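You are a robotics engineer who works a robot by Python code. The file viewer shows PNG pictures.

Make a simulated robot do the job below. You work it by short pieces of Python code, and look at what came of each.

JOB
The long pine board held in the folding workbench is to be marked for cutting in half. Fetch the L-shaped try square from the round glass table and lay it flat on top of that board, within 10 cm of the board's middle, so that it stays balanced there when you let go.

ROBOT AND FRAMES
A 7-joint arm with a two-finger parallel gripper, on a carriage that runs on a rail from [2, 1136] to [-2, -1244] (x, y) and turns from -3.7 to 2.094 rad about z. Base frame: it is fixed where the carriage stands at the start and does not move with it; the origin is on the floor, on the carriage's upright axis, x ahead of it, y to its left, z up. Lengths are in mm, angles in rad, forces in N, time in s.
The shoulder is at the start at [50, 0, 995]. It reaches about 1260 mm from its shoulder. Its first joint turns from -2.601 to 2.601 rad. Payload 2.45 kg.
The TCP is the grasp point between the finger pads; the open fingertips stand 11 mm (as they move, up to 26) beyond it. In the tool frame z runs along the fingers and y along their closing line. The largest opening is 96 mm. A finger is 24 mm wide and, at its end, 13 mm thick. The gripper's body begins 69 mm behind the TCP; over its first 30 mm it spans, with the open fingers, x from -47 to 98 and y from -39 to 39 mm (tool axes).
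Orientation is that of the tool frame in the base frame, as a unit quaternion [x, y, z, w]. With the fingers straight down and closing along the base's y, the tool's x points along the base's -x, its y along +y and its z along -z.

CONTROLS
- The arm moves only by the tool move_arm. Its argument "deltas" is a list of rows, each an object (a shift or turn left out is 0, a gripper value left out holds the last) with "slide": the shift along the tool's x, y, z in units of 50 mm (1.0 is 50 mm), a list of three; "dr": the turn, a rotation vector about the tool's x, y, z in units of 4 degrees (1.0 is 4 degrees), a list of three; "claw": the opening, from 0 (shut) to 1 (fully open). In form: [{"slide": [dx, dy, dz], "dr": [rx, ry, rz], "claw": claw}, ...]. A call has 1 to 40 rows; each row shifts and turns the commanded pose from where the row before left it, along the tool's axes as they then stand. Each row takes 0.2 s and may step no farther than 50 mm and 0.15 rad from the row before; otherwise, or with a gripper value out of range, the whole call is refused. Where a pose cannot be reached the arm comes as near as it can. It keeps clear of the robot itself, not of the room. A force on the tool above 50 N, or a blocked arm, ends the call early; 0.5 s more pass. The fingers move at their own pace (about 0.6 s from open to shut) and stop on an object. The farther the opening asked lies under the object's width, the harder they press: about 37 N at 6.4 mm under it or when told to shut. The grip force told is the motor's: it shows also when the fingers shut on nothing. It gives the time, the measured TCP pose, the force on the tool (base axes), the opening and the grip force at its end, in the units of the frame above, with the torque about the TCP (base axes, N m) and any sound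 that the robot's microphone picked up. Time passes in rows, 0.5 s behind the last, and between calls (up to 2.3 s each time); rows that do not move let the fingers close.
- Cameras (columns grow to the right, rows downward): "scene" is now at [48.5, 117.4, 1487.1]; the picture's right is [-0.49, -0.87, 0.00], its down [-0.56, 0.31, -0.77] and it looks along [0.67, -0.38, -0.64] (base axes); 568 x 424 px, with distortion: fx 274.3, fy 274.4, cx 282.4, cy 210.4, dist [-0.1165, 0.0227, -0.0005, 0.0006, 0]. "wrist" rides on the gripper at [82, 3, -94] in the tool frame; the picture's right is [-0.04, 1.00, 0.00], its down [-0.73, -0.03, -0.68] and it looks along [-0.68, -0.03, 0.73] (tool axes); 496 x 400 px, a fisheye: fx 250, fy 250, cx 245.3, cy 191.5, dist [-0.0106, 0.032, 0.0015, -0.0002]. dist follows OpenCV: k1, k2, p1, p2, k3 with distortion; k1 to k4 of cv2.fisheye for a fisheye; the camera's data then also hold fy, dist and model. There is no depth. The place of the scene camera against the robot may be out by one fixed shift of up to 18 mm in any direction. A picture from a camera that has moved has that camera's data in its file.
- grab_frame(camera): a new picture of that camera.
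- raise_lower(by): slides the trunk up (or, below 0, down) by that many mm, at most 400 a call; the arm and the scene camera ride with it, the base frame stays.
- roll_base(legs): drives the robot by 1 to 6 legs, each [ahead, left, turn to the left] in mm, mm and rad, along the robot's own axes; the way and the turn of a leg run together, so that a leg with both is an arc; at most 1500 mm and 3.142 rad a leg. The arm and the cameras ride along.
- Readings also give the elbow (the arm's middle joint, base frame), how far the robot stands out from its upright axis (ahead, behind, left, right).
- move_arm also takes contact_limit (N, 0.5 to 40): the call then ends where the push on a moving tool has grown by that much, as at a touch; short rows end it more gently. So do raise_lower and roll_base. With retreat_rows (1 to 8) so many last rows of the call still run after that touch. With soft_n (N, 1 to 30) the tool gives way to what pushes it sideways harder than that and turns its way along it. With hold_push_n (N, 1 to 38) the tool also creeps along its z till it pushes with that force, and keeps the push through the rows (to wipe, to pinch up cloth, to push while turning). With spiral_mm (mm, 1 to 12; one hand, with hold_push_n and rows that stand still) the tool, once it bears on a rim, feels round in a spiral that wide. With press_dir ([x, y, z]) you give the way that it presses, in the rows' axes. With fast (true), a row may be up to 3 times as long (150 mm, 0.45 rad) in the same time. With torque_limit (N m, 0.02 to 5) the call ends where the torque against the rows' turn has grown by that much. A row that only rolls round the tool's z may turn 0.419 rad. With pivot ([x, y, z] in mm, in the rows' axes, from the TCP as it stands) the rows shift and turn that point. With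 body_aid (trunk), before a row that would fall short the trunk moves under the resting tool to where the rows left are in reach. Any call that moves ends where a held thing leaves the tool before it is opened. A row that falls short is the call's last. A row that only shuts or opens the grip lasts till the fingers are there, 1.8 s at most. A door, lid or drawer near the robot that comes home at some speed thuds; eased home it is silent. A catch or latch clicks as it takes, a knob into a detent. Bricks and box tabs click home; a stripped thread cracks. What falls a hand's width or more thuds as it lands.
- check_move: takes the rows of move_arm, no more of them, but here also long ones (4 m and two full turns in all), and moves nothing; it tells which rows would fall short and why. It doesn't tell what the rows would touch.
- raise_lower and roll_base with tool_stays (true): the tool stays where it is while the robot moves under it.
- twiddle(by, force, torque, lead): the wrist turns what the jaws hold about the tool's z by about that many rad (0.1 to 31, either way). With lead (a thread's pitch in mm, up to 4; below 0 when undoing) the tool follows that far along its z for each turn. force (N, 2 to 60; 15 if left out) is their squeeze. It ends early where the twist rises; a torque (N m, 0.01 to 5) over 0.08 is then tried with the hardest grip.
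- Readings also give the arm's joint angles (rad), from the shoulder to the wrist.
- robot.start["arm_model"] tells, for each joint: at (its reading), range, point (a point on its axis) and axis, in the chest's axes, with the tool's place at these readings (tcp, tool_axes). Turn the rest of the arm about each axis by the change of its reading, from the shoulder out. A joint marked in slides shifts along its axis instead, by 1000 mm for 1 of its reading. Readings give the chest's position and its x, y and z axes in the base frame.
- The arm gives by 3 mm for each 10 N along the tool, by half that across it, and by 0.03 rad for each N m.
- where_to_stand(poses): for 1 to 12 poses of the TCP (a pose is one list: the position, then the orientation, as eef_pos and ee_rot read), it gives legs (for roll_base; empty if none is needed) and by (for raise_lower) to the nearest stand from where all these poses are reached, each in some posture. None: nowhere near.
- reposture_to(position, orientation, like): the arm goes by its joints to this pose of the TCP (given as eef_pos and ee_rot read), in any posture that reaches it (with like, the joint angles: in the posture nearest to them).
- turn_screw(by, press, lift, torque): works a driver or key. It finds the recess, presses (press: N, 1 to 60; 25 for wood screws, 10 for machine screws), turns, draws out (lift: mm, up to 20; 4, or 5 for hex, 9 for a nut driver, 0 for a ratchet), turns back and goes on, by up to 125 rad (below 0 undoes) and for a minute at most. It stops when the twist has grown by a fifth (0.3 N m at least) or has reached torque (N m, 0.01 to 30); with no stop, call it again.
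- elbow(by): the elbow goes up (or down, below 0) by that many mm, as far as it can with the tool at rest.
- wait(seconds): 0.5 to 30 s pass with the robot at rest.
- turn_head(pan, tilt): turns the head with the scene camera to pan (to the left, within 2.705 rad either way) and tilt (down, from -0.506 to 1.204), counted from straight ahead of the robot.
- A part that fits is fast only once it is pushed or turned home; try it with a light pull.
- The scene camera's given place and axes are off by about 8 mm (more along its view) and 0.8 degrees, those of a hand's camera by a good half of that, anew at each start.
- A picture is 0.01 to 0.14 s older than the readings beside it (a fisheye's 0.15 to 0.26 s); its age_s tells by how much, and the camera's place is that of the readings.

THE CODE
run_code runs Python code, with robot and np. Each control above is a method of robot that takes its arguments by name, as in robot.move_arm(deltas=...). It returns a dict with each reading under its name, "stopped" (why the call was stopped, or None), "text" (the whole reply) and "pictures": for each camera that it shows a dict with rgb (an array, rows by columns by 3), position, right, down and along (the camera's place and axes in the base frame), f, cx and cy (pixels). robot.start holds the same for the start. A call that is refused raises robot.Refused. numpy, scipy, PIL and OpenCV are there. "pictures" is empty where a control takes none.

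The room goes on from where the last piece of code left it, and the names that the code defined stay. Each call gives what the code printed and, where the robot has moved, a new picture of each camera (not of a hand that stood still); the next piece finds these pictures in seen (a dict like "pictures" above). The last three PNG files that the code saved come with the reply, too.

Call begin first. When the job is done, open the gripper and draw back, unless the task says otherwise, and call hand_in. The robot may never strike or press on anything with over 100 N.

Request:
begin()

```text
The code runs in /workdir/runs/start0.
clock: 0.0
eef_pos: [410.5, -516.7, 949.2]
ee_rot: [0.001, 1.0, 0.0, 0.0]
force: [0.4, -0.4, -0.1]
torque: [-0.02, 0.02, -0.02]
width: 95.9
grasp_force: 0.0
joint angles: [0.963, 1.838, 0.091, 0.101, 0.0, -1.838, -0.963]
elbow: [354.0, -436.6, 1143.7]
trunk travel left (down, up): [-500.0, 210.0]
robot x, y, heading: [-3.7, -1.0, 0.001]
stands out: [461.0, 267.0, 1346.0, 1455.0]
chest position: [0.8, 0.7, 995.1]
chest axes: [[1.0, 0.0, 0.0], [0.0, 1.0, 0.0], [0.0, 0.0, 1.0]]
head pan, tilt: [-0.513, 0.691]
at 0 s; pictures: scene, wrist
```

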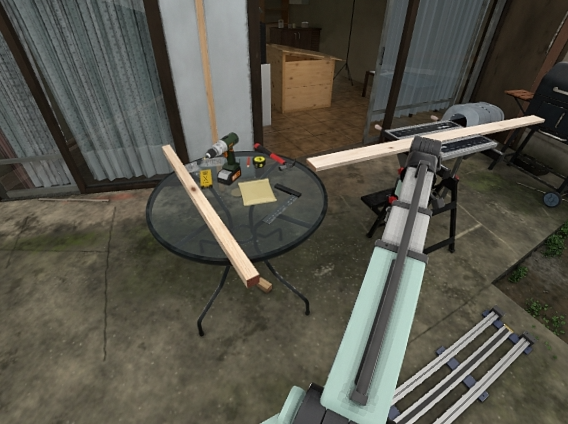

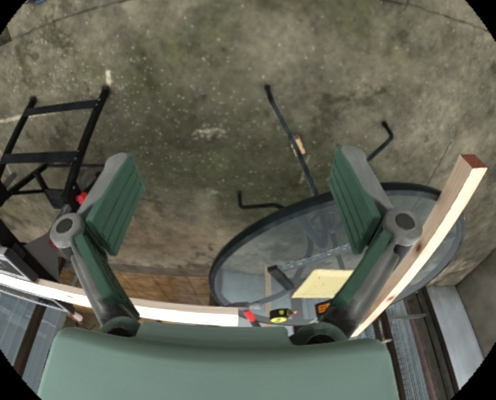

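```python
import cv2, json
from PIL import Image
s=robot.start
for k,v in s.items():
    if k!='pictures': print(k, v)
for c,p in s['pictures'].items():
    print(c,{k:v for k,v in p.items() if k!='rgb'})
def save(img,name,box=None,sc=3):
    im=Image.fromarray(np.asarray(img).astype(np.uint8))
    if box: im=im.crop(box)
    im=im.resize((int(im.width*sc),int(im.height*sc)),Image.BICUBIC); im.save(name)
save(s['pictures']['scene']['rgb'],'a.png',(130,100,350,320),5)
save(s['pictures']['scene']['rgb'],'b.png',(290,80,568,280),4)
```

```text
stopped None
text clock: 0.0
eef_pos: [410.5, -516.7, 949.2]
ee_rot: [0.001, 1.0, 0.0, 0.0]
force: [0.4, -0.4, -0.1]
torque: [-0.02, 0.02, -0.02]
width: 95.9
grasp_force: 0.0
joint angles: [0.963, 1.838, 0.091, 0.101, 0.0, -1.838, -0.963]
elbow: [354.0, -436.6, 1143.7]
trunk travel left (down, up): [-500.0, 210.0]
robot x, y, heading: [-3.7, -1.0, 0.001]
stands out: [461.0, 267.0, 1346.0, 1455.0]
chest position: [0.8, 0.7, 995.1]
chest axes: [[1.0, 0.0, 0.0], [0.0, 1.0, 0.0], [0.0, 0.0, 1.0]]
head pan, tilt: [-0.513, 0.691]
clock 0.0
eef_pos [410.5, -516.7, 949.2]
ee_rot [0.001, 1.0, 0.0, 0.0]
force [0.4, -0.4, -0.1]
torque [-0.02, 0.02, -0.02]
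width 95.9
grasp_force 0.0
joint angles [0.963, 1.838, 0.091, 0.101, 0.0, -1.838, -0.963]
elbow [354.0, -436.6, 1143.7]
trunk travel left (down, up) [-500.0, 210.0]
robot x, y, heading [-3.7, -1.0, 0.001]
stands out [461.0, 267.0, 1346.0, 1455.0]
chest position [0.8, 0.7, 995.1]
chest axes [[1.0, 0.0, 0.0], [0.0, 1.0, 0.0], [0.0, 0.0, 1.0]]
head pan, tilt [-0.513, 0.691]
arm_model {'at': [0.96342, 1.83748, 0.09146, 0.10123, 0.0, -1.83748, -0.96342], 'range': [[-2.56563, 2.56563], [0.66323, 2.40855], [0.0, 0.29671], [0.0, 0.29671], [-2.86234, 2.86234], [-2.00713, 2.00713], [-3.00197, 3.00197]], 'point': [[50.0, 0.0, -130.0], [50.0, 0.0, 0.0], [287.5, -341.8, 113.7], [354.3, -437.9, 145.7], [354.3, -437.9, 145.7], [409.4, -517.1, 172.0], [409.4, -517.1, 107.0]], 'axis': [[0.0, 0.0, -1.0], [-0.8212, -0.5707, 0.0], [0.5505, -0.7922, 0.2635], [0.5505, -0.7922, 0.2635], [0.5505, -0.7922, 0.2635], [-0.8212, -0.5706, 0.0], [0.0, 0.0, -1.0]], 'slides': [False, False, True, True, False, False, False], 'tcp': [409.4, -517.1, -44.6], 'tool_axes': [[-1.0, 0.0, 0.0], [0.0, 1.0, 0.0], [0.0, 0.0, -1.0]]}
scene {'position': array([  48.5,  117.4, 1487.1]), 'right': array([-0.4906, -0.8714,  0.    ]), 'down': array([-0.5552,  0.3126, -0.7707]), 'along': array([ 0.6716, -0.3781, -0.6372]), 'f': 274.3, 'cx': 282.4, 'cy': 210.4, 'fy': 274.4, 'dist': array([-0.1165,  0.0227, -0.0005,  0.0006,  0.    ]), 'model': 'radial', 'age_s': 0.026}
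wrist {'position': array([ 327.3, -512.2, 1043.9]), 'right': array([4.130e-02, 9.992e-01, 7.000e-04]), 'down': array([ 0.7334, -0.0307,  0.6792]), 'along': array([ 0.6786, -0.0276, -0.734 ]), 'f': 250.0, 'cx': 245.3, 'cy': 191.5, 'fy': 250.0, 'dist': array([-0.0106,  0.032 ,  0.0015, -0.0002]), 'model': 'fisheye', 'age_s': 0.188}
at 0 s; pictures: a.png, b.png
```

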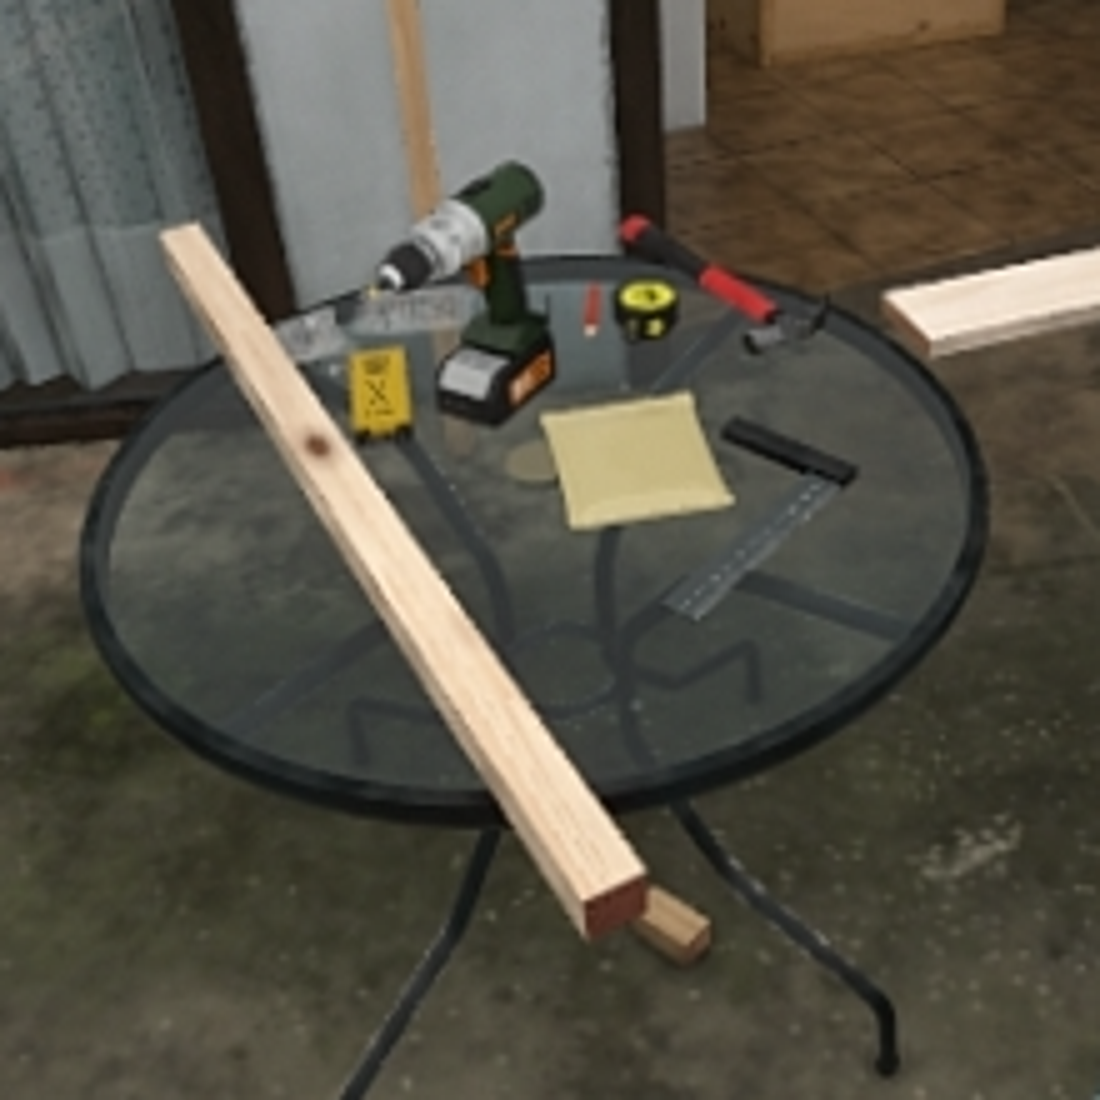

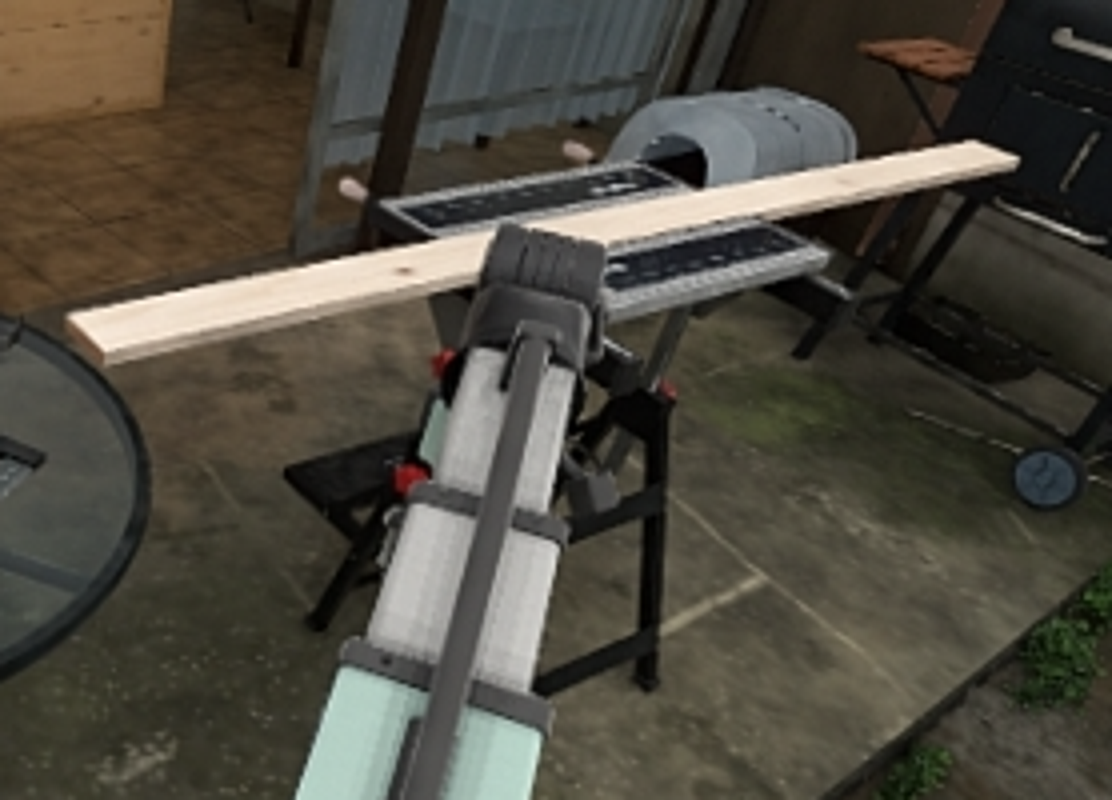

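```python
from scipy.spatial.transform import Rotation as R
def KK(p): return np.array([[p['f'],0,p['cx']],[0,p.get('fy',p['f']),p['cy']],[0,0,1.]])
def RR(p): return np.array([p['right'],p['down'],p['along']],float).T
def ray(p,uv):
    uv=np.array(uv,float).reshape(1,1,2)
    if p['model']=='fisheye': x=cv2.fisheye.undistortPoints(uv,KK(p),np.array(p['dist'],float))
    else: x=cv2.undistortPointsIter(uv,KK(p),np.array(p['dist'],float),None,None,(3,100,1e-9))
    d=RR(p)@np.array([*x.ravel(),1.]); return np.array(p['position'],float),d/np.linalg.norm(d)
def proj(p,X):
    X=np.array(X,float).reshape(-1,3); c=(X-p['position'])@RR(p)
    if p['model']=='fisheye': u,_=cv2.fisheye.projectPoints(c.reshape(-1,1,3),np.zeros(3),np.zeros(3),KK(p),np.array(p['dist'],float))
    else: u,_=cv2.projectPoints(c,np.zeros(3),np.zeros(3),KK(p),np.array(p['dist'],float))
    return u.reshape(-1,2)
def onz(p,uv,z):
    o,d=ray(p,uv); return o+d*(z-o[2])/d[2]
def tri(obs):
    A=np.zeros((3,3));b=np.zeros(3);rs=[ray(p,uv) for p,uv in obs]
    for o,d in rs:
        M=np.eye(3)-np.outer(d,d);A+=M;b+=M@o
    X=np.linalg.solve(A,b)
    return X,[round(float(np.linalg.norm(np.cross(X-o,d))),1) for o,d in rs]
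np.set_printoptions(precision=3,suppress=True)
S0=s['pictures']['scene'];W0=s['pictures']['wrist']
save(W0['rgb'],'a.png',(200,230,360,340),6)
for z in (700,740): 
    print(z,[onz(S0,(130+u/5,100+v/5),z) for u,v in [(728,430),(852,470),(680,610),(640,915)]])
for z in (750,800,850):
    print(z,[onz(S0,(290+u/4,80+v/4),z) for u,v in [(68,315),(104,350),(972,141),(1018,158)]])
```

```text
700 [array([1063.423, -414.563,  700.   ]), array([ 944.103, -487.161,  700.   ]), array([ 844.601, -250.098,  700.   ]), array([578.179, -84.525, 700.   ])]
740 [array([1011.845, -387.529,  740.   ]), array([ 898.589, -456.437,  740.   ]), array([ 804.143, -231.422,  740.   ]), array([551.261, -74.263, 740.   ])]
750 [array([1146.976, -656.091,  750.   ]), array([1045.793, -645.622,  750.   ]), array([  887.346, -2898.366,   750.   ]), array([  786.916, -2889.349,   750.   ])]
800 [array([1072.462, -603.622,  800.   ]), array([ 978.143, -593.863,  800.   ]), array([  830.444, -2693.796,   800.   ]), array([  736.827, -2685.391,   800.   ])]
850 [array([ 997.949, -551.154,  850.   ]), array([ 910.493, -542.105,  850.   ]), array([  773.543, -2489.227,   850.   ]), array([  686.738, -2481.433,   850.   ])]
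at 0 s; pictures: a.png
```

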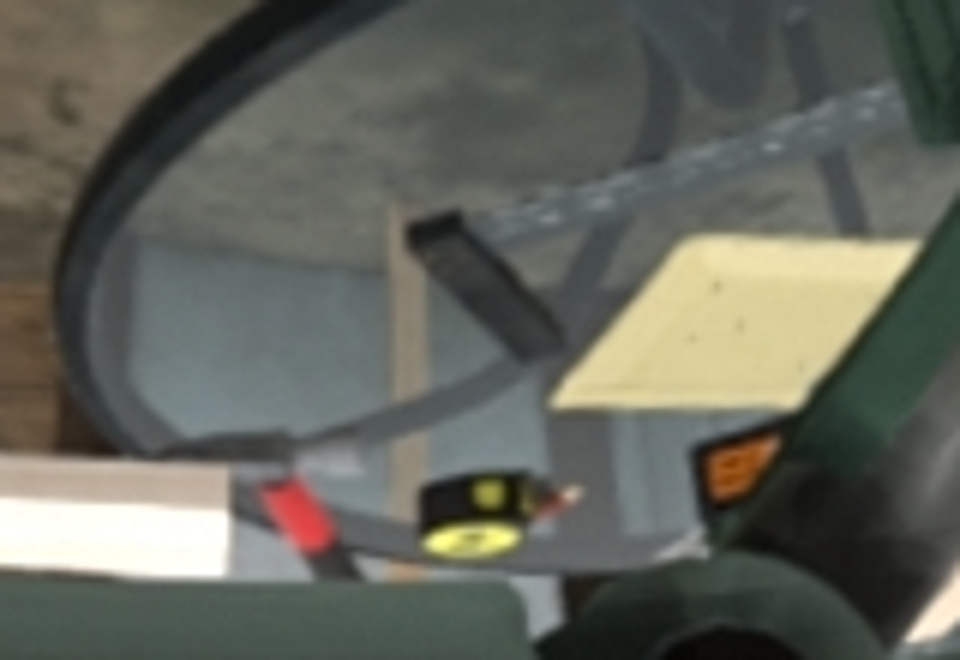

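```python
a=lambda u,v:(130+u/5-.5,100+v/5-.5); w=lambda u,v:(200+u/6-.5,230+v/6-.5); b=lambda u,v:(290+u/4-.5,80+v/4-.5)
print(tri([(S0,a(730,427)),(W0,w(545,352))]))
print(tri([(S0,a(852,468)),(W0,w(437,238))]))
print(tri([(S0,a(692,394)),(W0,w(552,405))]))
print(tri([(S0,a(734,502)),(W0,w(688,237))]))
print(tri([(S0,a(646,296)),(W0,w(472,540))]))
print(tri([(S0,b(104,350)),(W0,w(228,510))]))
print(tri([(S0,b(104,366)),(W0,w(228,465))]))
print(tri([(S0,a(615,895)),(W0,(474,161))]))
```

```text
(array([1044.214, -403.595,  718.075]), [3.1, 3.1])
(array([ 918.558, -466.741,  720.39 ]), [6.8, 6.8])
(array([1107.489, -393.6  ,  723.194]), [4.1, 4.1])
(array([ 933.592, -348.606,  717.127]), [4.6, 4.6])
(array([1283.49 , -426.616,  743.154]), [3.3, 3.3])
(array([ 934.166, -556.836,  835.211]), [0.8, 0.8])
(array([ 931.398, -556.799,  815.411]), [0.6, 0.6])
(array([555.7  , -62.574, 746.65 ]), [13.0, 13.0])
at 0 s; pictures: none, as the robot has not moved
```

```python
cur=dict(s)
def upd(r):
    global cur
    cur=r; return r
def brief(r):
    print({k:r.get(k) for k in ('stopped','clock','eef_pos','ee_rot','force','torque','width','grasp_force','joint angles','robot x, y, heading')})
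def down(yaw):
    # tool x points along base direction yaw+pi ; yaw=0 -> start orientation
    return R.from_euler('z',yaw)*R.from_quat([0,1,0,0])
def rows_to(pos,rot=None,step=30,astep=0.1,claw=None,frm=None):
    p0=np.array(cur['eef_pos'],float) if frm is None else np.array(frm[0],float)
    R0=R.from_quat(cur['ee_rot']) if frm is None else frm[1]
    if rot is None: rot=R0
    pos=np.array(pos,float); rv=(R0.inv()*rot).as_rotvec()
    n=int(max(1,np.ceil(np.linalg.norm(pos-p0)/step),np.ceil(np.linalg.norm(rv)/astep)))
    rows=[];Rc=R0
    for i in range(n):
        d=Rc.inv().apply((pos-p0)/n)
        row={'slide':(d/50).tolist(),'dr':(np.degrees(rv/n)/4).tolist()}
        if claw is not None: row['claw']=claw
        rows.append(row); Rc=Rc*R.from_rotvec(rv/n)
    return rows
def go(pos,rot=None,step=30,astep=0.1,claw=None,**kw):
    r=robot.move_arm(deltas=rows_to(pos,rot,step,astep,claw),**kw); upd(r); brief(r); return r
rows=rows_to([800,-420,930],down(0))
print(robot.check_move(deltas=rows)['text'])
r=go([800,-420,930],down(0))
print(r['text'])
P1=r['pictures']
```

```text
every row is in reach
{'stopped': None, 'clock': 3.5, 'eef_pos': [797.9, -420.3, 930.5], 'ee_rot': [0.001, 1.0, 0.0, -0.001], 'force': [0.7, -0.5, 0.4], 'torque': [0.01, -0.05, -0.02], 'width': 95.9, 'grasp_force': 0.0, 'joint angles': [0.511, 1.747, 0.201, 0.209, -0.002, -1.747, -0.511], 'robot x, y, heading': [-3.7, -1.0, 0.001]}
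clock: 3.5
eef_pos: [797.9, -420.3, 930.5]
ee_rot: [0.001, 1.0, 0.0, -0.001]
force: [0.7, -0.5, 0.4]
torque: [0.01, -0.05, -0.02]
width: 95.9
grasp_force: 0.0
joint angles: [0.511, 1.747, 0.201, 0.209, -0.002, -1.747, -0.511]
elbow: [711.5, -370.7, 1129.9]
joints allow a turn about the tool's z of: [3.491, -2.443]
trunk travel left (down, up): [-500.0, 210.0]
robot x, y, heading: [-3.7, -1.0, 0.001]
stands out: [848.0, 267.0, 1346.0, 1455.0]
chest position: [0.8, 0.7, 995.1]
chest axes: [[1.0, 0.0, 0.0], [0.0, 1.0, 0.0], [0.0, 0.0, 1.0]]
head pan, tilt: [-0.513, 0.691]
at 3 s; pictures: scene, wrist
```

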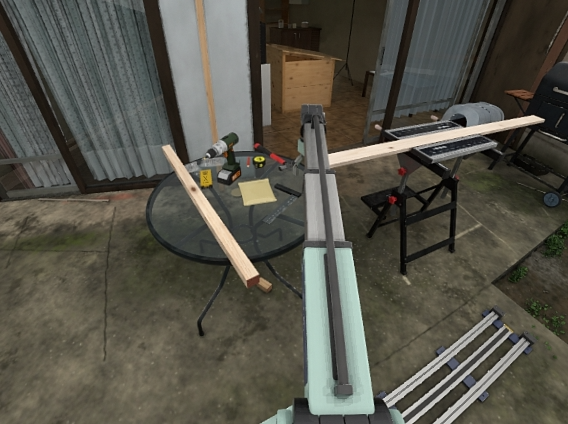

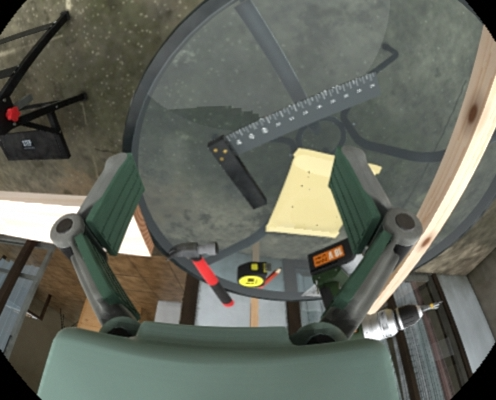

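```python
save(P1['wrist']['rgb'],'a.png',(190,50,400,230),5)
r=go([920,-370,880],down(0))
P2=r['pictures']
save(P2['wrist']['rgb'],'b.png',None,2.5)
```

```text
Traceback (most recent call last):
  File "code5", line 2, in <module>
    save(P1['wrist']['rgb'],'a.png',(190,50,400,230),5)
         ~~^^^^^^^^^
KeyError: 'wrist'
at 3 s; pictures: none, as the robot has not moved
```

```python
P1=dict(seen)
save(P1['wrist']['rgb'],'a.png',(190,50,400,230),5)
def grab(c):
    return robot.grab_frame(camera=c)['pictures'][c]
r=go([920,-370,880],down(0))
robot.wait(seconds=0.5)
W2=grab('wrist')
save(W2['rgb'],'b.png',None,2.5)
```

```text
{'stopped': None, 'clock': 5.0, 'eef_pos': [921.9, -368.8, 880.6], 'ee_rot': [0.001, 1.0, 0.0, -0.001], 'force': [0.1, 0.1, -0.7], 'torque': [-0.01, 0.04, 0.01], 'width': 95.9, 'grasp_force': 0.1, 'joint angles': [0.401, 1.679, 0.241, 0.25, -0.002, -1.679, -0.4], 'robot x, y, heading': [-3.7, -1.0, 0.001]}
at 5 s; pictures: scene, wrist, a.png, b.png
```

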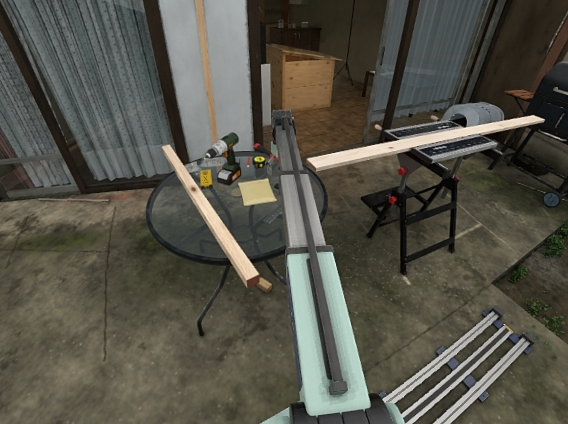

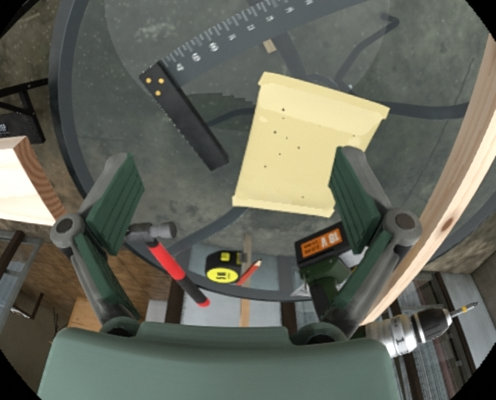

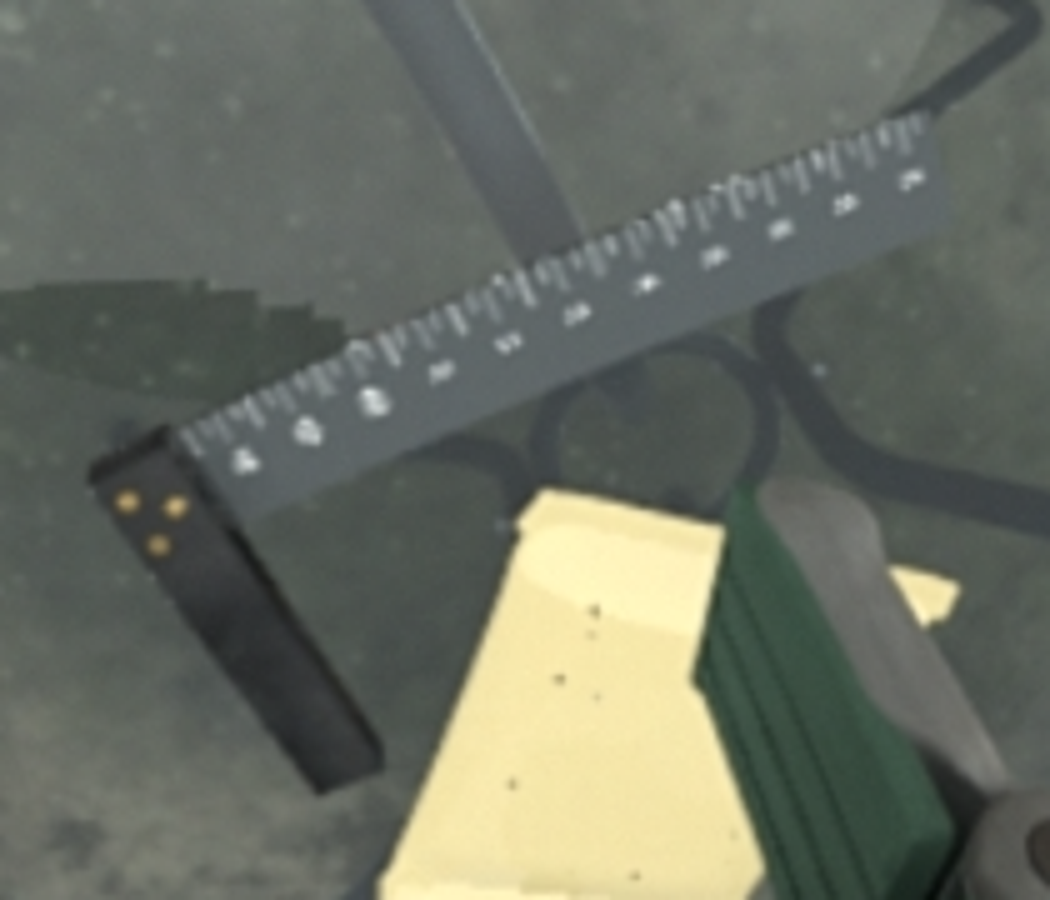

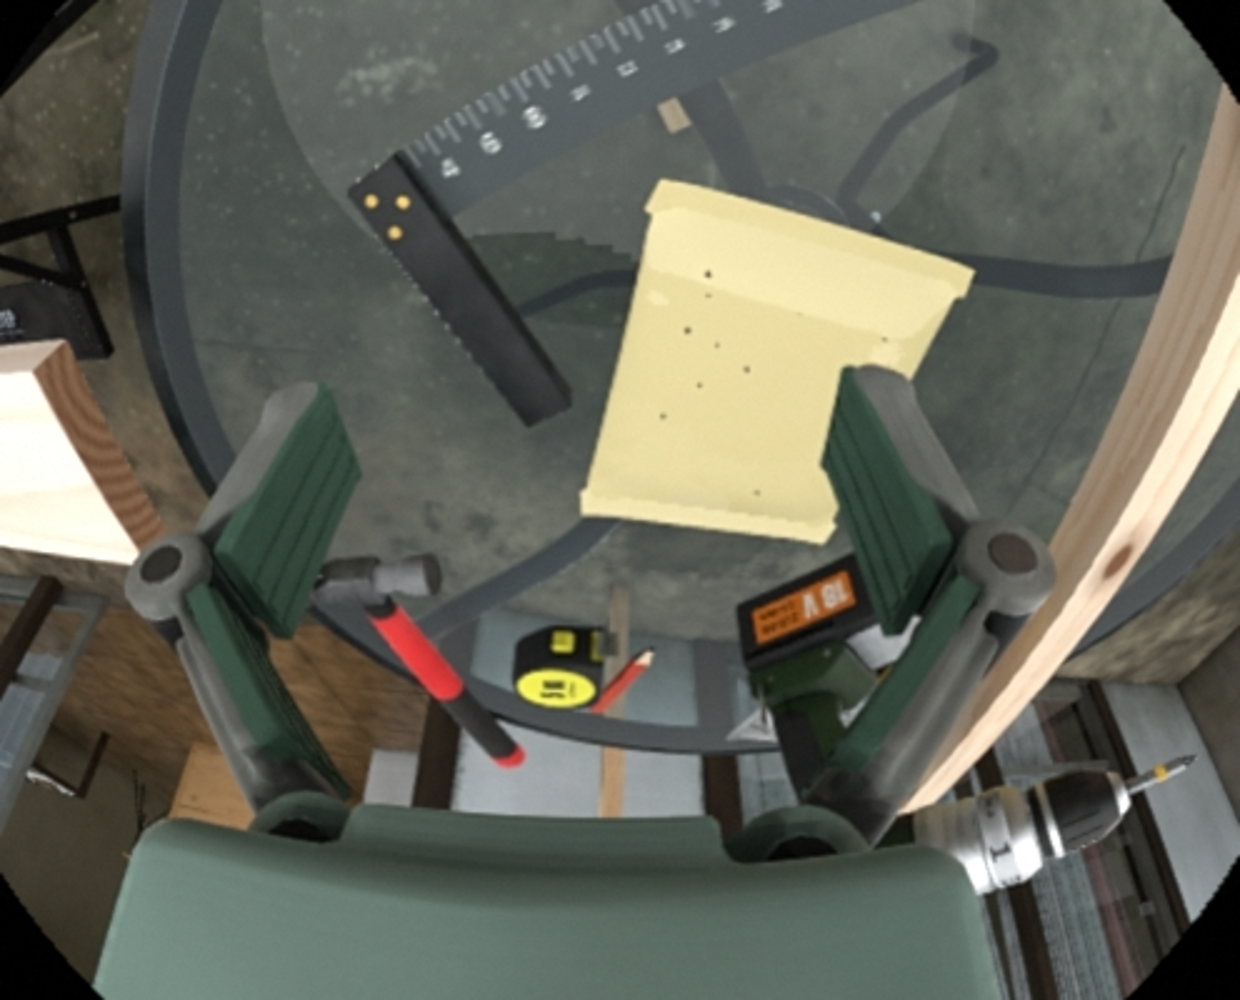

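```python
W1=P1['wrist']
f1=lambda u,v:(190+u/5-.5,50+v/5-.5); f2=lambda u,v:(u/2.5-.5,v/2.5-.5)
pairs={'riv1':((127,501),(371.5,201.5)),'riv2':((176,506),(403,202.5)),'riv3':((158,545),(394.5,233)),
'endL':((321,796),(528,428)),'endR':((381,771),(569,405)),'cornL':((91,482),(348,192)),'n4':((245,461),(450,169)),'n6':((308,431),(489,143)),'n8':((374,402),(534,118)),
'n12':((508,343),(627,69)),'n16':((647,284),(724,25)),'spot':((594,611),(708,274)),'spot2':((559,679),(687,330)),'spot3':((512,784),(663,416)),'clothc':((546,488),(663,180))}
for k,(u,v) in pairs.items(): print(k,tri([(W1,f1(*u)),(W2,f2(*v))]))
print('tip',onz(W1,f1(928,112),712),onz(W1,f1(955,228),712),onz(W1,f1(178,428),712),onz(W1,f1(248,530),712))
print('board',tri([(W2,f2(38,372)),(W0,w(228,510))]),tri([(W2,f2(68,340)),(W0,w(228,465))]))
```

```text
riv1 (array([ 901.467, -465.55 ,  735.887]), [0.4, 0.4])
riv2 (array([ 903.823, -452.115,  735.98 ]), [0.5, 0.5])
riv3 (array([ 916.343, -458.257,  736.571]), [0.4, 0.4])
endL (array([1019.697, -414.106,  738.139]), [0.7, 0.7])
endR (array([1007.771, -393.661,  738.113]), [0.1, 0.1])
cornL (array([ 896.049, -475.453,  734.009]), [0.7, 0.7])
n4 (array([ 894.118, -432.515,  729.163]), [0.4, 0.4])
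n6 (array([ 884.966, -415.116,  729.789]), [0.6, 0.6])
n8 (array([ 876.874, -397.029,  728.785]), [0.5, 0.5])
n12 (array([ 859.851, -361.316,  727.715]), [0.4, 0.4])
n16 (array([ 842.707, -324.888,  726.009]), [0.6, 0.6])
spot (array([ 942.856, -331.046,  738.273]), [0.4, 0.4])
spot2 (array([ 968.71 , -339.258,  739.358]), [0.5, 0.5])
spot3 (array([1015.111, -349.651,  739.099]), [0.1, 0.1])
clothc (array([ 904.275, -348.436,  730.664]), [0.8, 0.8])
tip [ 792.074 -244.49   712.   ] [ 825.347 -228.551  712.   ] [ 892.13  -451.806  712.   ] [ 928.786 -433.601  712.   ]
board (array([ 901.293, -554.179,  846.025]), [0.3, 0.3]) (array([ 900.337, -554.651,  827.322]), [0.8, 0.8])
at 5 s; pictures: none, as the robot has not moved
```

```python
r=go([920,-400,980],down(0))
r=go([930,-470,980],down(-np.pi/2))
robot.wait(seconds=0.5)
W3=grab('wrist')
save(W3['rgb'],'a.png',None,2.5)
r=go([950,-580,960],down(-np.pi/2))
robot.wait(seconds=0.5)
W4=grab('wrist')
save(W4['rgb'],'b.png',None,2.5)
```

```text
{'stopped': None, 'clock': 6.9, 'eef_pos': [917.4, -400.6, 980.2], 'ee_rot': [-0.005, 1.0, 0.0, 0.001], 'force': [0.4, -0.5, -1.5], 'torque': [0.02, -0.02, 0.01], 'width': 95.9, 'grasp_force': 0.0, 'joint angles': [0.433, 1.778, 0.255, 0.262, 0.0, -1.777, -0.442], 'robot x, y, heading': [-3.7, -1.0, 0.001]}
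{'stopped': None, 'clock': 10.6, 'eef_pos': [931.0, -468.3, 979.3], 'ee_rot': [0.707, 0.707, 0.0, -0.001], 'force': [-0.4, 0.6, -0.5], 'torque': [0.03, -0.02, 0.01], 'width': 95.9, 'grasp_force': 0.0, 'joint angles': [0.49, 1.77, 0.276, 0.283, 0.002, -1.772, 1.084], 'robot x, y, heading': [-3.7, -1.0, 0.001]}
{'stopped': None, 'clock': 12.0, 'eef_pos': [939.9, -528.5, 968.6], 'ee_rot': [0.708, 0.706, 0.001, 0.002], 'force': [0.2, 0.6, -0.2], 'torque': [-0.01, -0.02, 0.04], 'width': 95.9, 'grasp_force': 0.0, 'joint angles': [0.536, 1.752, 0.293, 0.298, 0.003, -1.747, 1.037], 'robot x, y, heading': [-3.7, -1.0, 0.001]}
at 12 s; pictures: scene, wrist, a.png, b.png
```

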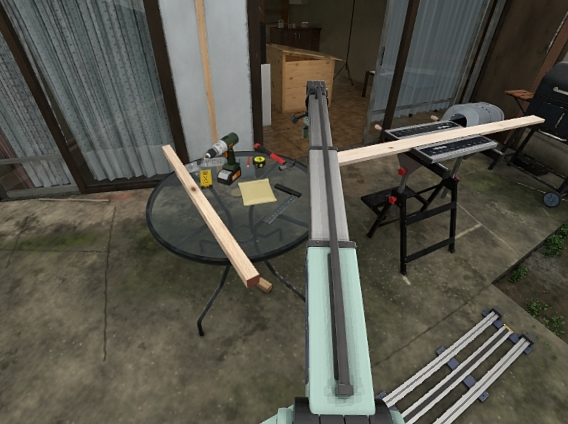

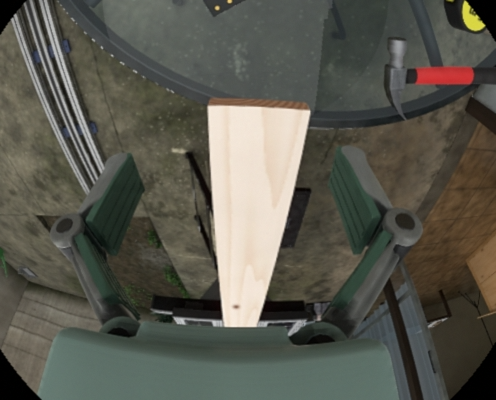

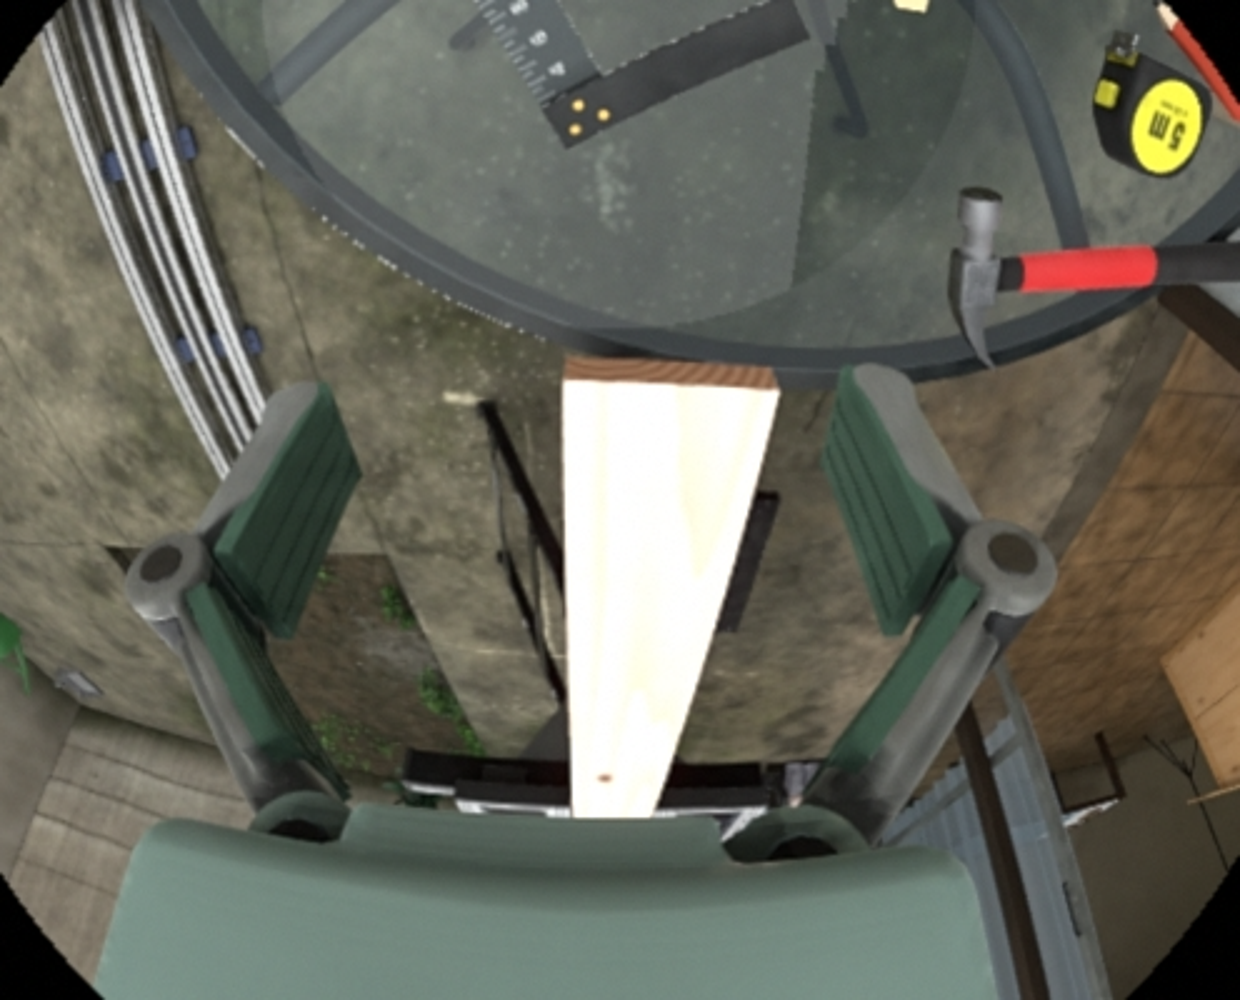

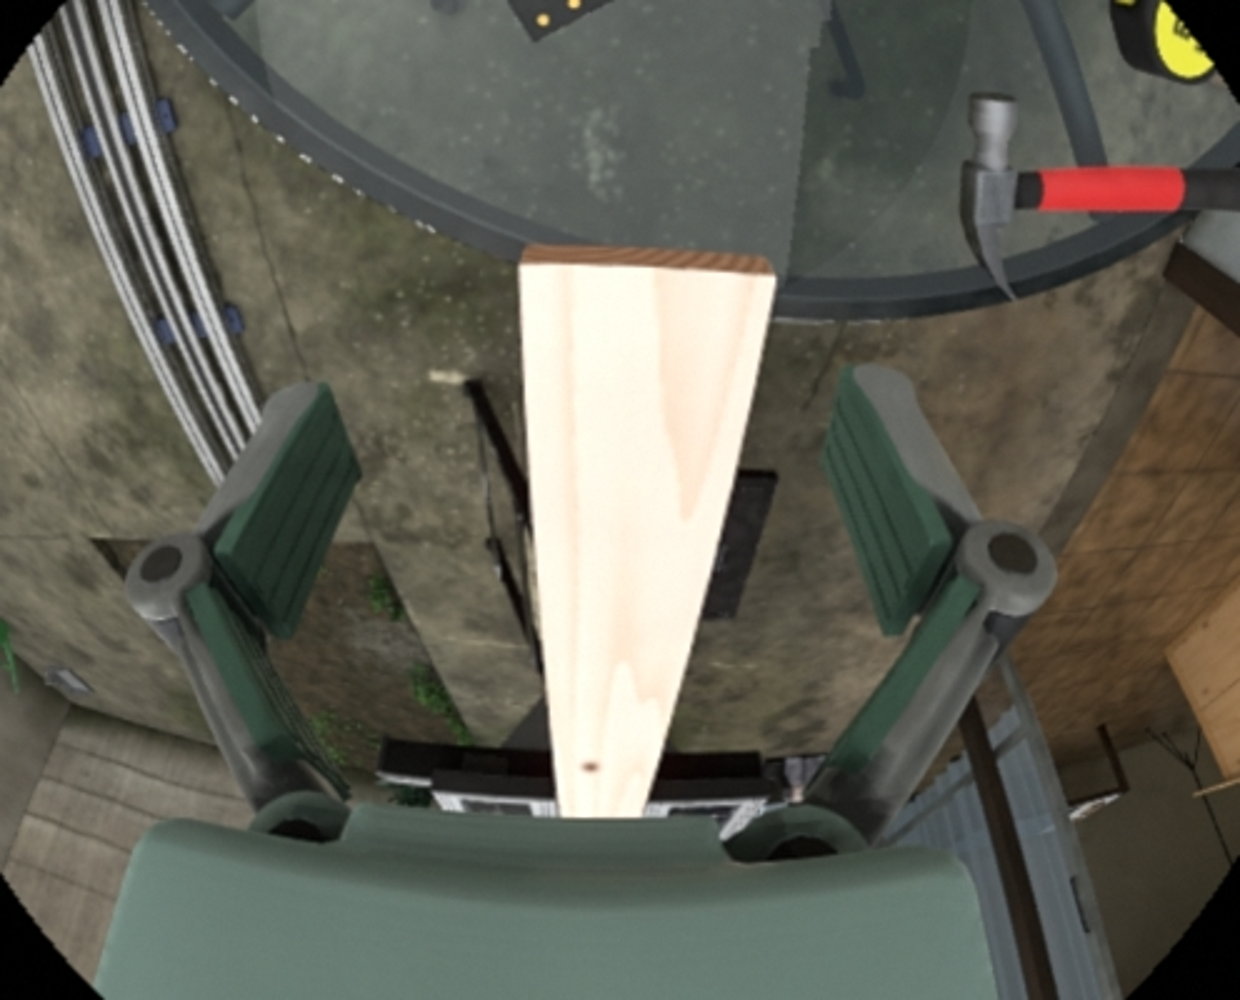

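```python
print(r['text'])
print('near-left top',tri([(W2,f2(38,372)),(W3,f2(564,378)),(W4,f2(521,262))]))
print('near-right top',tri([(W1,(152,256.5)),(W3,f2(778,390)),(W4,f2(775,277))]))
print('near-right top',tri([(W3,f2(778,390)),(W4,f2(775,277))]))
print('riv1',tri([(W1,f1(127,501)),(W2,f2(371.5,201.5)),(W3,f2(575,130)),(W4,f2(543,20))]))
print('riv2',tri([(W1,f1(176,506)),(W2,f2(403,202.5)),(W3,f2(579,105))]))
print('riv3',tri([(W1,f1(158,545)),(W2,f2(394.5,233)),(W3,f2(604,115)),(W4,f2(574,3))]))
for uv in [(575,130),(579,105),(604,115),(568,148),(809,38)]: print(onz(W3,f2(*uv),736))
for W,uvs in ((W3,[(564,378),(778,390),(573,816),(656,816),(605,778)]),(W4,[(521,262),(775,277),(560,816),(644,816),(590,767)])):
    print([onz(W,f2(*uv),846) for uv in uvs])
```

```text
clock: 12.0
eef_pos: [939.9, -528.5, 968.6]
ee_rot: [0.708, 0.706, 0.001, 0.002]
force: [0.2, 0.6, -0.2]
torque: [-0.01, -0.02, 0.04]
width: 95.9
grasp_force: 0.0
joint angles: [0.536, 1.752, 0.293, 0.298, 0.003, -1.747, 1.037]
elbow: [852.2, -474.8, 1169.6]
out of reach, approached as far as the arm can: row 3 (row 3: joint 3, 4 at its end (1 is at the shoulder); short by 25.0 mm and 0.0 rad)
joints allow a turn about the tool's z of: [1.92, -4.014]
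trunk travel left (down, up): [-500.0, 210.0]
robot x, y, heading: [-3.7, -1.0, 0.001]
stands out: [1009.0, 267.0, 1346.0, 1455.0]
chest position: [0.8, 0.8, 995.1]
chest axes: [[1.0, 0.0001, 0.0], [-0.0001, 1.0, -0.0001], [0.0, 0.0001, 1.0]]
head pan, tilt: [-0.513, 0.691]
near-left top (array([ 902.765, -534.572,  853.043]), [8.7, 5.1, 3.6])
near-right top (array([1001.337, -551.404,  842.319]), [8.8, 4.1, 4.8])
near-right top (array([1000.847, -545.031,  844.659]), [0.6, 0.6])
riv1 (array([ 906.219, -457.65 ,  732.424]), [8.6, 10.0, 9.7, 8.8])
riv2 (array([ 909.163, -447.839,  727.822]), [4.9, 8.0, 12.7])
riv3 (array([ 921.799, -450.368,  732.335]), [8.6, 10.4, 10.0, 8.9])
[ 910.644 -448.082  736.   ]
[ 913.59  -434.442  736.   ]
[ 926.18  -440.645  736.   ]
[ 906.281 -457.907  736.   ]
[1032.134 -397.062  736.   ]
[array([ 905.782, -534.879,  846.   ]), array([1001.058, -544.136,  846.   ]), array([  850.801, -1153.516,   846.   ]), array([  952.454, -1157.353,   846.   ]), array([  897.948, -1011.419,   846.   ])]
[array([ 904.656, -535.206,  846.   ]), array([ 999.885, -544.416,  846.   ]), array([  847.065, -1188.532,   846.   ]), array([  946.577, -1192.161,   846.   ]), array([  895.814, -1016.648,   846.   ])]
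at 12 s; pictures: none, as the robot has not moved
```

```python
views={'W1':W1,'W2':W2,'W3':W3,'W4':W4}
def look(name,pos,yaw):
    r=go(pos,down(yaw),astep=0.14)
    robot.wait(seconds=0.6)
    views[name]=grab('wrist'); return views[name]
look('W5',[930,-400,900],-np.pi/2)
look('W6',[950,-420,930],-np.pi)
look('W7',[930,-420,930],-np.pi/2)
look('W8',[880,-440,930],0)
look('W9',[900,-490,940],np.pi/2)
look('W10',[890,-450,900],0.46)
im=np.vstack([np.hstack([views[k]['rgb'] for k in ks]) for ks in (('W5','W6','W7'),('W8','W9','W10'))])
save(im,'a.png',None,1)
```

```text
{'stopped': None, 'clock': 14.0, 'eef_pos': [931.3, -399.3, 900.7], 'ee_rot': [0.707, 0.707, -0.002, 0.0], 'force': [0.4, 0.2, -0.2], 'torque': [0.01, -0.02, 0.01], 'width': 95.9, 'grasp_force': 0.0, 'joint angles': [0.426, 1.696, 0.255, 0.26, -0.002, -1.698, 1.145], 'robot x, y, heading': [-3.7, -1.0, 0.001]}
{'stopped': None, 'clock': 17.5, 'eef_pos': [948.9, -421.5, 930.0], 'ee_rot': [1.0, -0.002, 0.0, -0.002], 'force': [0.1, 0.0, 0.6], 'torque': [0.0, 0.02, -0.01], 'width': 95.9, 'grasp_force': 0.0, 'joint angles': [0.44, 1.721, 0.271, 0.274, 0.003, -1.723, 2.705], 'robot x, y, heading': [-3.7, -1.0, 0.001]}
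{'stopped': None, 'clock': 21.1, 'eef_pos': [929.7, -420.3, 929.2], 'ee_rot': [0.707, 0.708, 0.001, 0.0], 'force': [0.2, -0.2, -0.4], 'torque': [-0.01, -0.04, 0.03], 'width': 95.9, 'grasp_force': 0.0, 'joint angles': [0.445, 1.724, 0.262, 0.265, 0.0, -1.726, 1.124], 'robot x, y, heading': [-3.7, -1.0, 0.001]}
{'stopped': None, 'clock': 24.7, 'eef_pos': [881.0, -439.1, 930.1], 'ee_rot': [0.0, 1.0, -0.002, 0.001], 'force': [0.0, 0.1, -1.5], 'torque': [0.0, 0.0, -0.04], 'width': 95.9, 'grasp_force': 0.0, 'joint angles': [0.487, 1.731, 0.244, 0.248, -0.002, -1.73, -0.487], 'robot x, y, heading': [-3.7, -1.0, 0.001]}
{'stopped': None, 'clock': 28.3, 'eef_pos': [898.5, -490.7, 940.2], 'ee_rot': [0.709, -0.706, -0.002, 0.0], 'force': [0.2, 0.0, -0.3], 'torque': [0.0, 0.0, -0.03], 'width': 95.9, 'grasp_force': 0.0, 'joint angles': [0.524, 1.735, 0.265, 0.269, 0.002, -1.737, -2.098], 'robot x, y, heading': [-3.7, -1.0, 0.001]}
{'stopped': None, 'clock': 31.1, 'eef_pos': [890.5, -450.4, 900.9], 'ee_rot': [-0.225, 0.974, 0.0, 0.0], 'force': [-0.7, 0.2, -0.5], 'torque': [-0.02, 0.0, -0.04], 'width': 95.9, 'grasp_force': 0.0, 'joint angles': [0.492, 1.698, 0.25, 0.253, 0.0, -1.696, -0.948], 'robot x, y, heading': [-3.7, -1.0, 0.001]}
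at 32 s; pictures: scene, wrist, a.png
```

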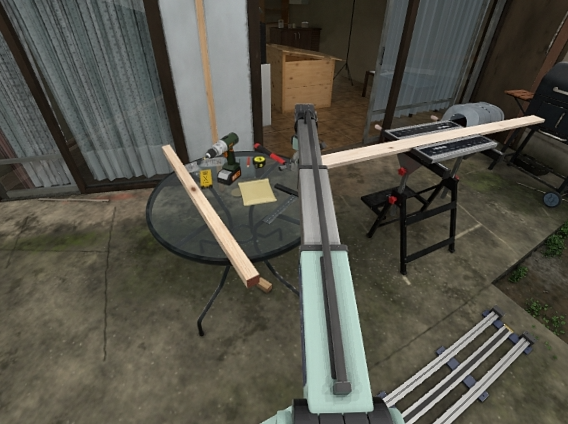

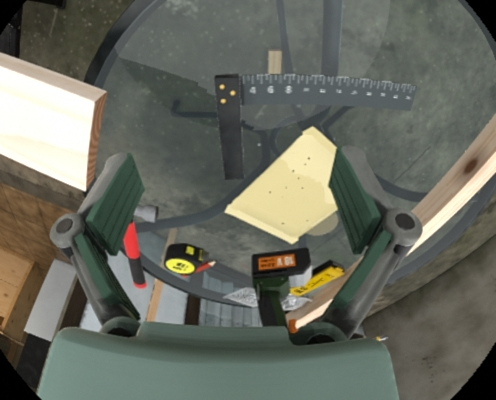

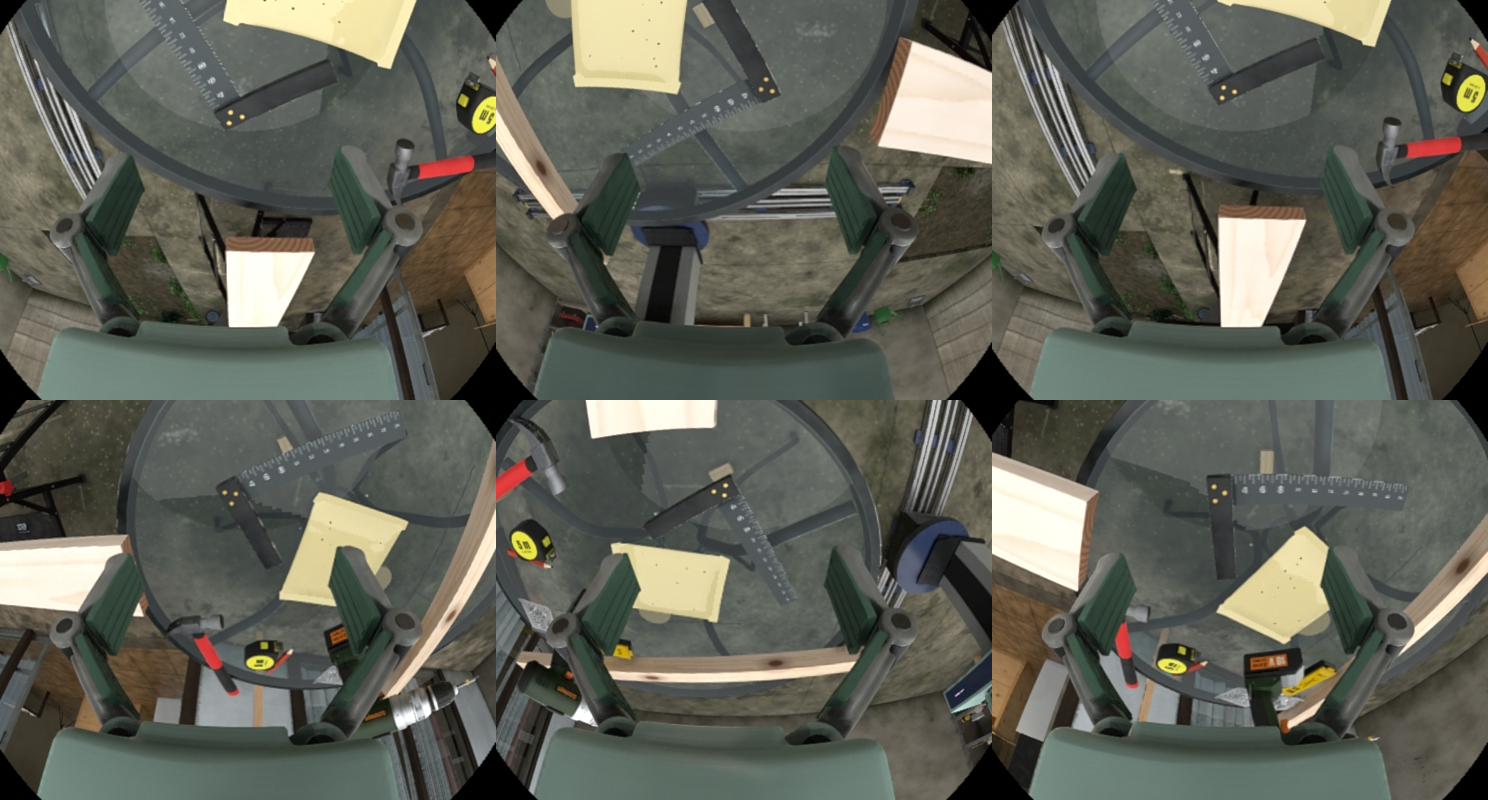

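```python
from scipy.optimize import least_squares, linear_sum_assignment
from scipy import ndimage as ndi
riv0=np.array([[914,-461.5,736],[916.5,-448,736],[929,-454,736.]])
obs=[]
for k,W in views.items():
    im=W['rgb'].astype(float); sc=im[...,0]-im[...,2]
    pr=proj(W,riv0); c=pr.mean(0)
    m=np.zeros(sc.shape,bool); yy,xx=np.mgrid[:400,:496]; m[(xx-c[0])**2+(yy-c[1])**2<30**2]=1
    lab,n=ndi.label((sc>30)&m&(im[...,0]>100))
    pts=[]
    for i in range(1,n+1):
        ar=(lab==i).sum()
        if 3<=ar<45:
            mm=ndi.binary_dilation(lab==i,iterations=1); wgt=np.clip(sc,0,None)*mm
            pts.append([(wgt*xx).sum()/wgt.sum(),(wgt*yy).sum()/wgt.sum()])
    pts=np.array(pts)
    if len(pts)==3:
        D=np.linalg.norm((pr-c)[:,None]-(pts-pts.mean(0))[None],axis=2); ii,jj=linear_sum_assignment(D)
        print(k,D[ii,jj],pts[jj].ravel())
        for i,j in zip(ii,jj): obs.append((k,i,pts[j]))
    else: print(k,'n',len(pts),pts)
# board top corners (3: robot side, 4: far side)
obs+=[('W2',3,np.array(f2(38,372))),('W3',3,np.array(f2(564,378))),('W4',3,np.array(f2(521,262))),('W3',4,np.array(f2(778,390))),('W4',4,np.array(f2(775,277))),('W1',4,np.array((151.5,256))),
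('W5',3,np.array((226,249.5))),('W5',4,np.array((314,251.5))),('W7',3,np.array((1218.5-992,217.5))),('W7',4,np.array((1305.5-992,219.5))),('W6',3,np.array((878.5-496,146))),('W6',4,np.array((912-496,41))),('W10',4,np.array((86,190.5)))]
def corr(p,x):
    q=dict(p); Rm=RR(p); Rn=Rm@R.from_rotvec(x[:3]).as_matrix()
    q['position']=np.array(p['position'])+Rm@x[3:6]; q['right'],q['down'],q['along']=Rn.T; return q
X0=np.vstack([riv0,[[914,-550,846],[1008,-560,846]]])
def res(x):
    X=x[6:].reshape(-1,3)
    e=[(proj(corr(views[k],x),X[i])[0]-uv)*(1 if i<3 else .5) for k,i,uv in obs]
    return np.concatenate(e+[x[:3]/0.02,x[3:6]/10])
sol=least_squares(res,np.r_[np.zeros(6),X0.ravel()],x_scale=np.r_[[.01]*3,[5]*18])
HE=sol.x[:6]; print(np.degrees(HE[:3]),HE[3:],'\n',sol.x[6:].reshape(-1,3)); 
e=res(sol.x)[:-6].reshape(-1,2); print(np.sqrt((e**2).mean()))
for o,ee in zip(obs,e): print(o[0],o[1],ee,end='; ')
print(np.sqrt(np.diag(np.linalg.inv(sol.jac.T@sol.jac)))*0.5)
save(views['W10']['rgb'],'a.png',(190,50,430,200),5)
```

```text
W1 [0.199 0.211 0.365] [215.118 149.831 224.565 150.872 221.205 158.642]
W2 [0.071 0.316 0.376] [148.09   80.028 160.702  80.39  157.535  92.701]
W3 [0.076 0.122 0.191] [229.668  51.325 230.909  41.676 240.982  45.431]
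W4 n 2 [[229.14    1.181]
 [216.838   7.531]]
W5 [0.201 0.282 0.357] [228.714 122.65  230.05  112.064 241.744 116.46 ]
W6 [0.217 0.116 0.302] [275.806  90.765 264.641  88.903 269.69   78.913]
W7 [0.117 0.169 0.24 ] [229.764  97.464 231.115  87.187 242.071  91.39 ]
W8 [0.081 0.165 0.245] [224.199  92.097 235.367  93.347 231.102 103.082]
W9 [0.043 0.246 0.258] [229.142  85.002 228.03   94.878 217.37   91.114]
W10 [0.11  0.278 0.386] [221.635  86.358 232.25   92.541 222.761 100.61 ]
[-0.753 -0.345 -0.556] [8.32  6.335 6.011] 
 [[ 914.419 -460.405  737.402]
 [ 916.809 -447.138  737.133]
 [ 929.613 -453.055  737.491]
 [ 911.281 -545.553  851.037]
 [1004.762 -551.518  852.777]]
0.399580528341345
W1 0 [-0.401 -0.375]; W1 1 [-0.23  -0.438]; W1 2 [-0.231 -0.499]; W2 0 [0.264 0.235]; W2 1 [0.206 0.25 ]; W2 2 [0.269 0.197]; W3 0 [-0.641 -0.546]; W3 1 [-0.663 -0.63 ]; W3 2 [-0.582 -0.523]; W5 0 [ 0.059 -0.165]; W5 1 [ 0.001 -0.091]; W5 2 [-0.036 -0.096]; W6 0 [-0.007 -0.026]; W6 1 [ 0.024 -0.025]; W6 2 [ 0.025 -0.01 ]; W7 0 [0.815 0.873]; W7 1 [0.771 0.863]; W7 2 [0.856 0.918]; W8 0 [0.098 0.118]; W8 1 [0.114 0.096]; W8 2 [0.136 0.233]; W9 0 [0.038 0.539]; W9 1 [-0.065  0.439]; W9 2 [0.018 0.505]; W10 0 [-0.115 -0.489]; W10 1 [-0.117 -0.429]; W10 2 [-0.114 -0.515]; W2 3 [-0.386 -0.12 ]; W3 3 [-0.309  0.235]; W4 3 [ 0.134 -0.042]; W3 4 [-0.21  -0.139]; W4 4 [ 0.461 -0.771]; W1 4 [-0.363 -0.634]; W5 3 [-0.115  0.254]; W5 4 [0.046 0.326]; W7 3 [0.296 0.172]; W7 4 [0.317 0.65 ]; W6 3 [-0.644 -0.545]; W6 4 [-0.21   0.051]; W10 4 [-0.317 -0.135]; [0.003 0.003 0.003 1.12  3.443 3.682 0.225 0.235 5.072 0.219 0.223 5.072
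 0.231 0.234 5.074 0.551 0.893 5.095 0.607 0.758 5.078]
at 32 s; pictures: a.png
```

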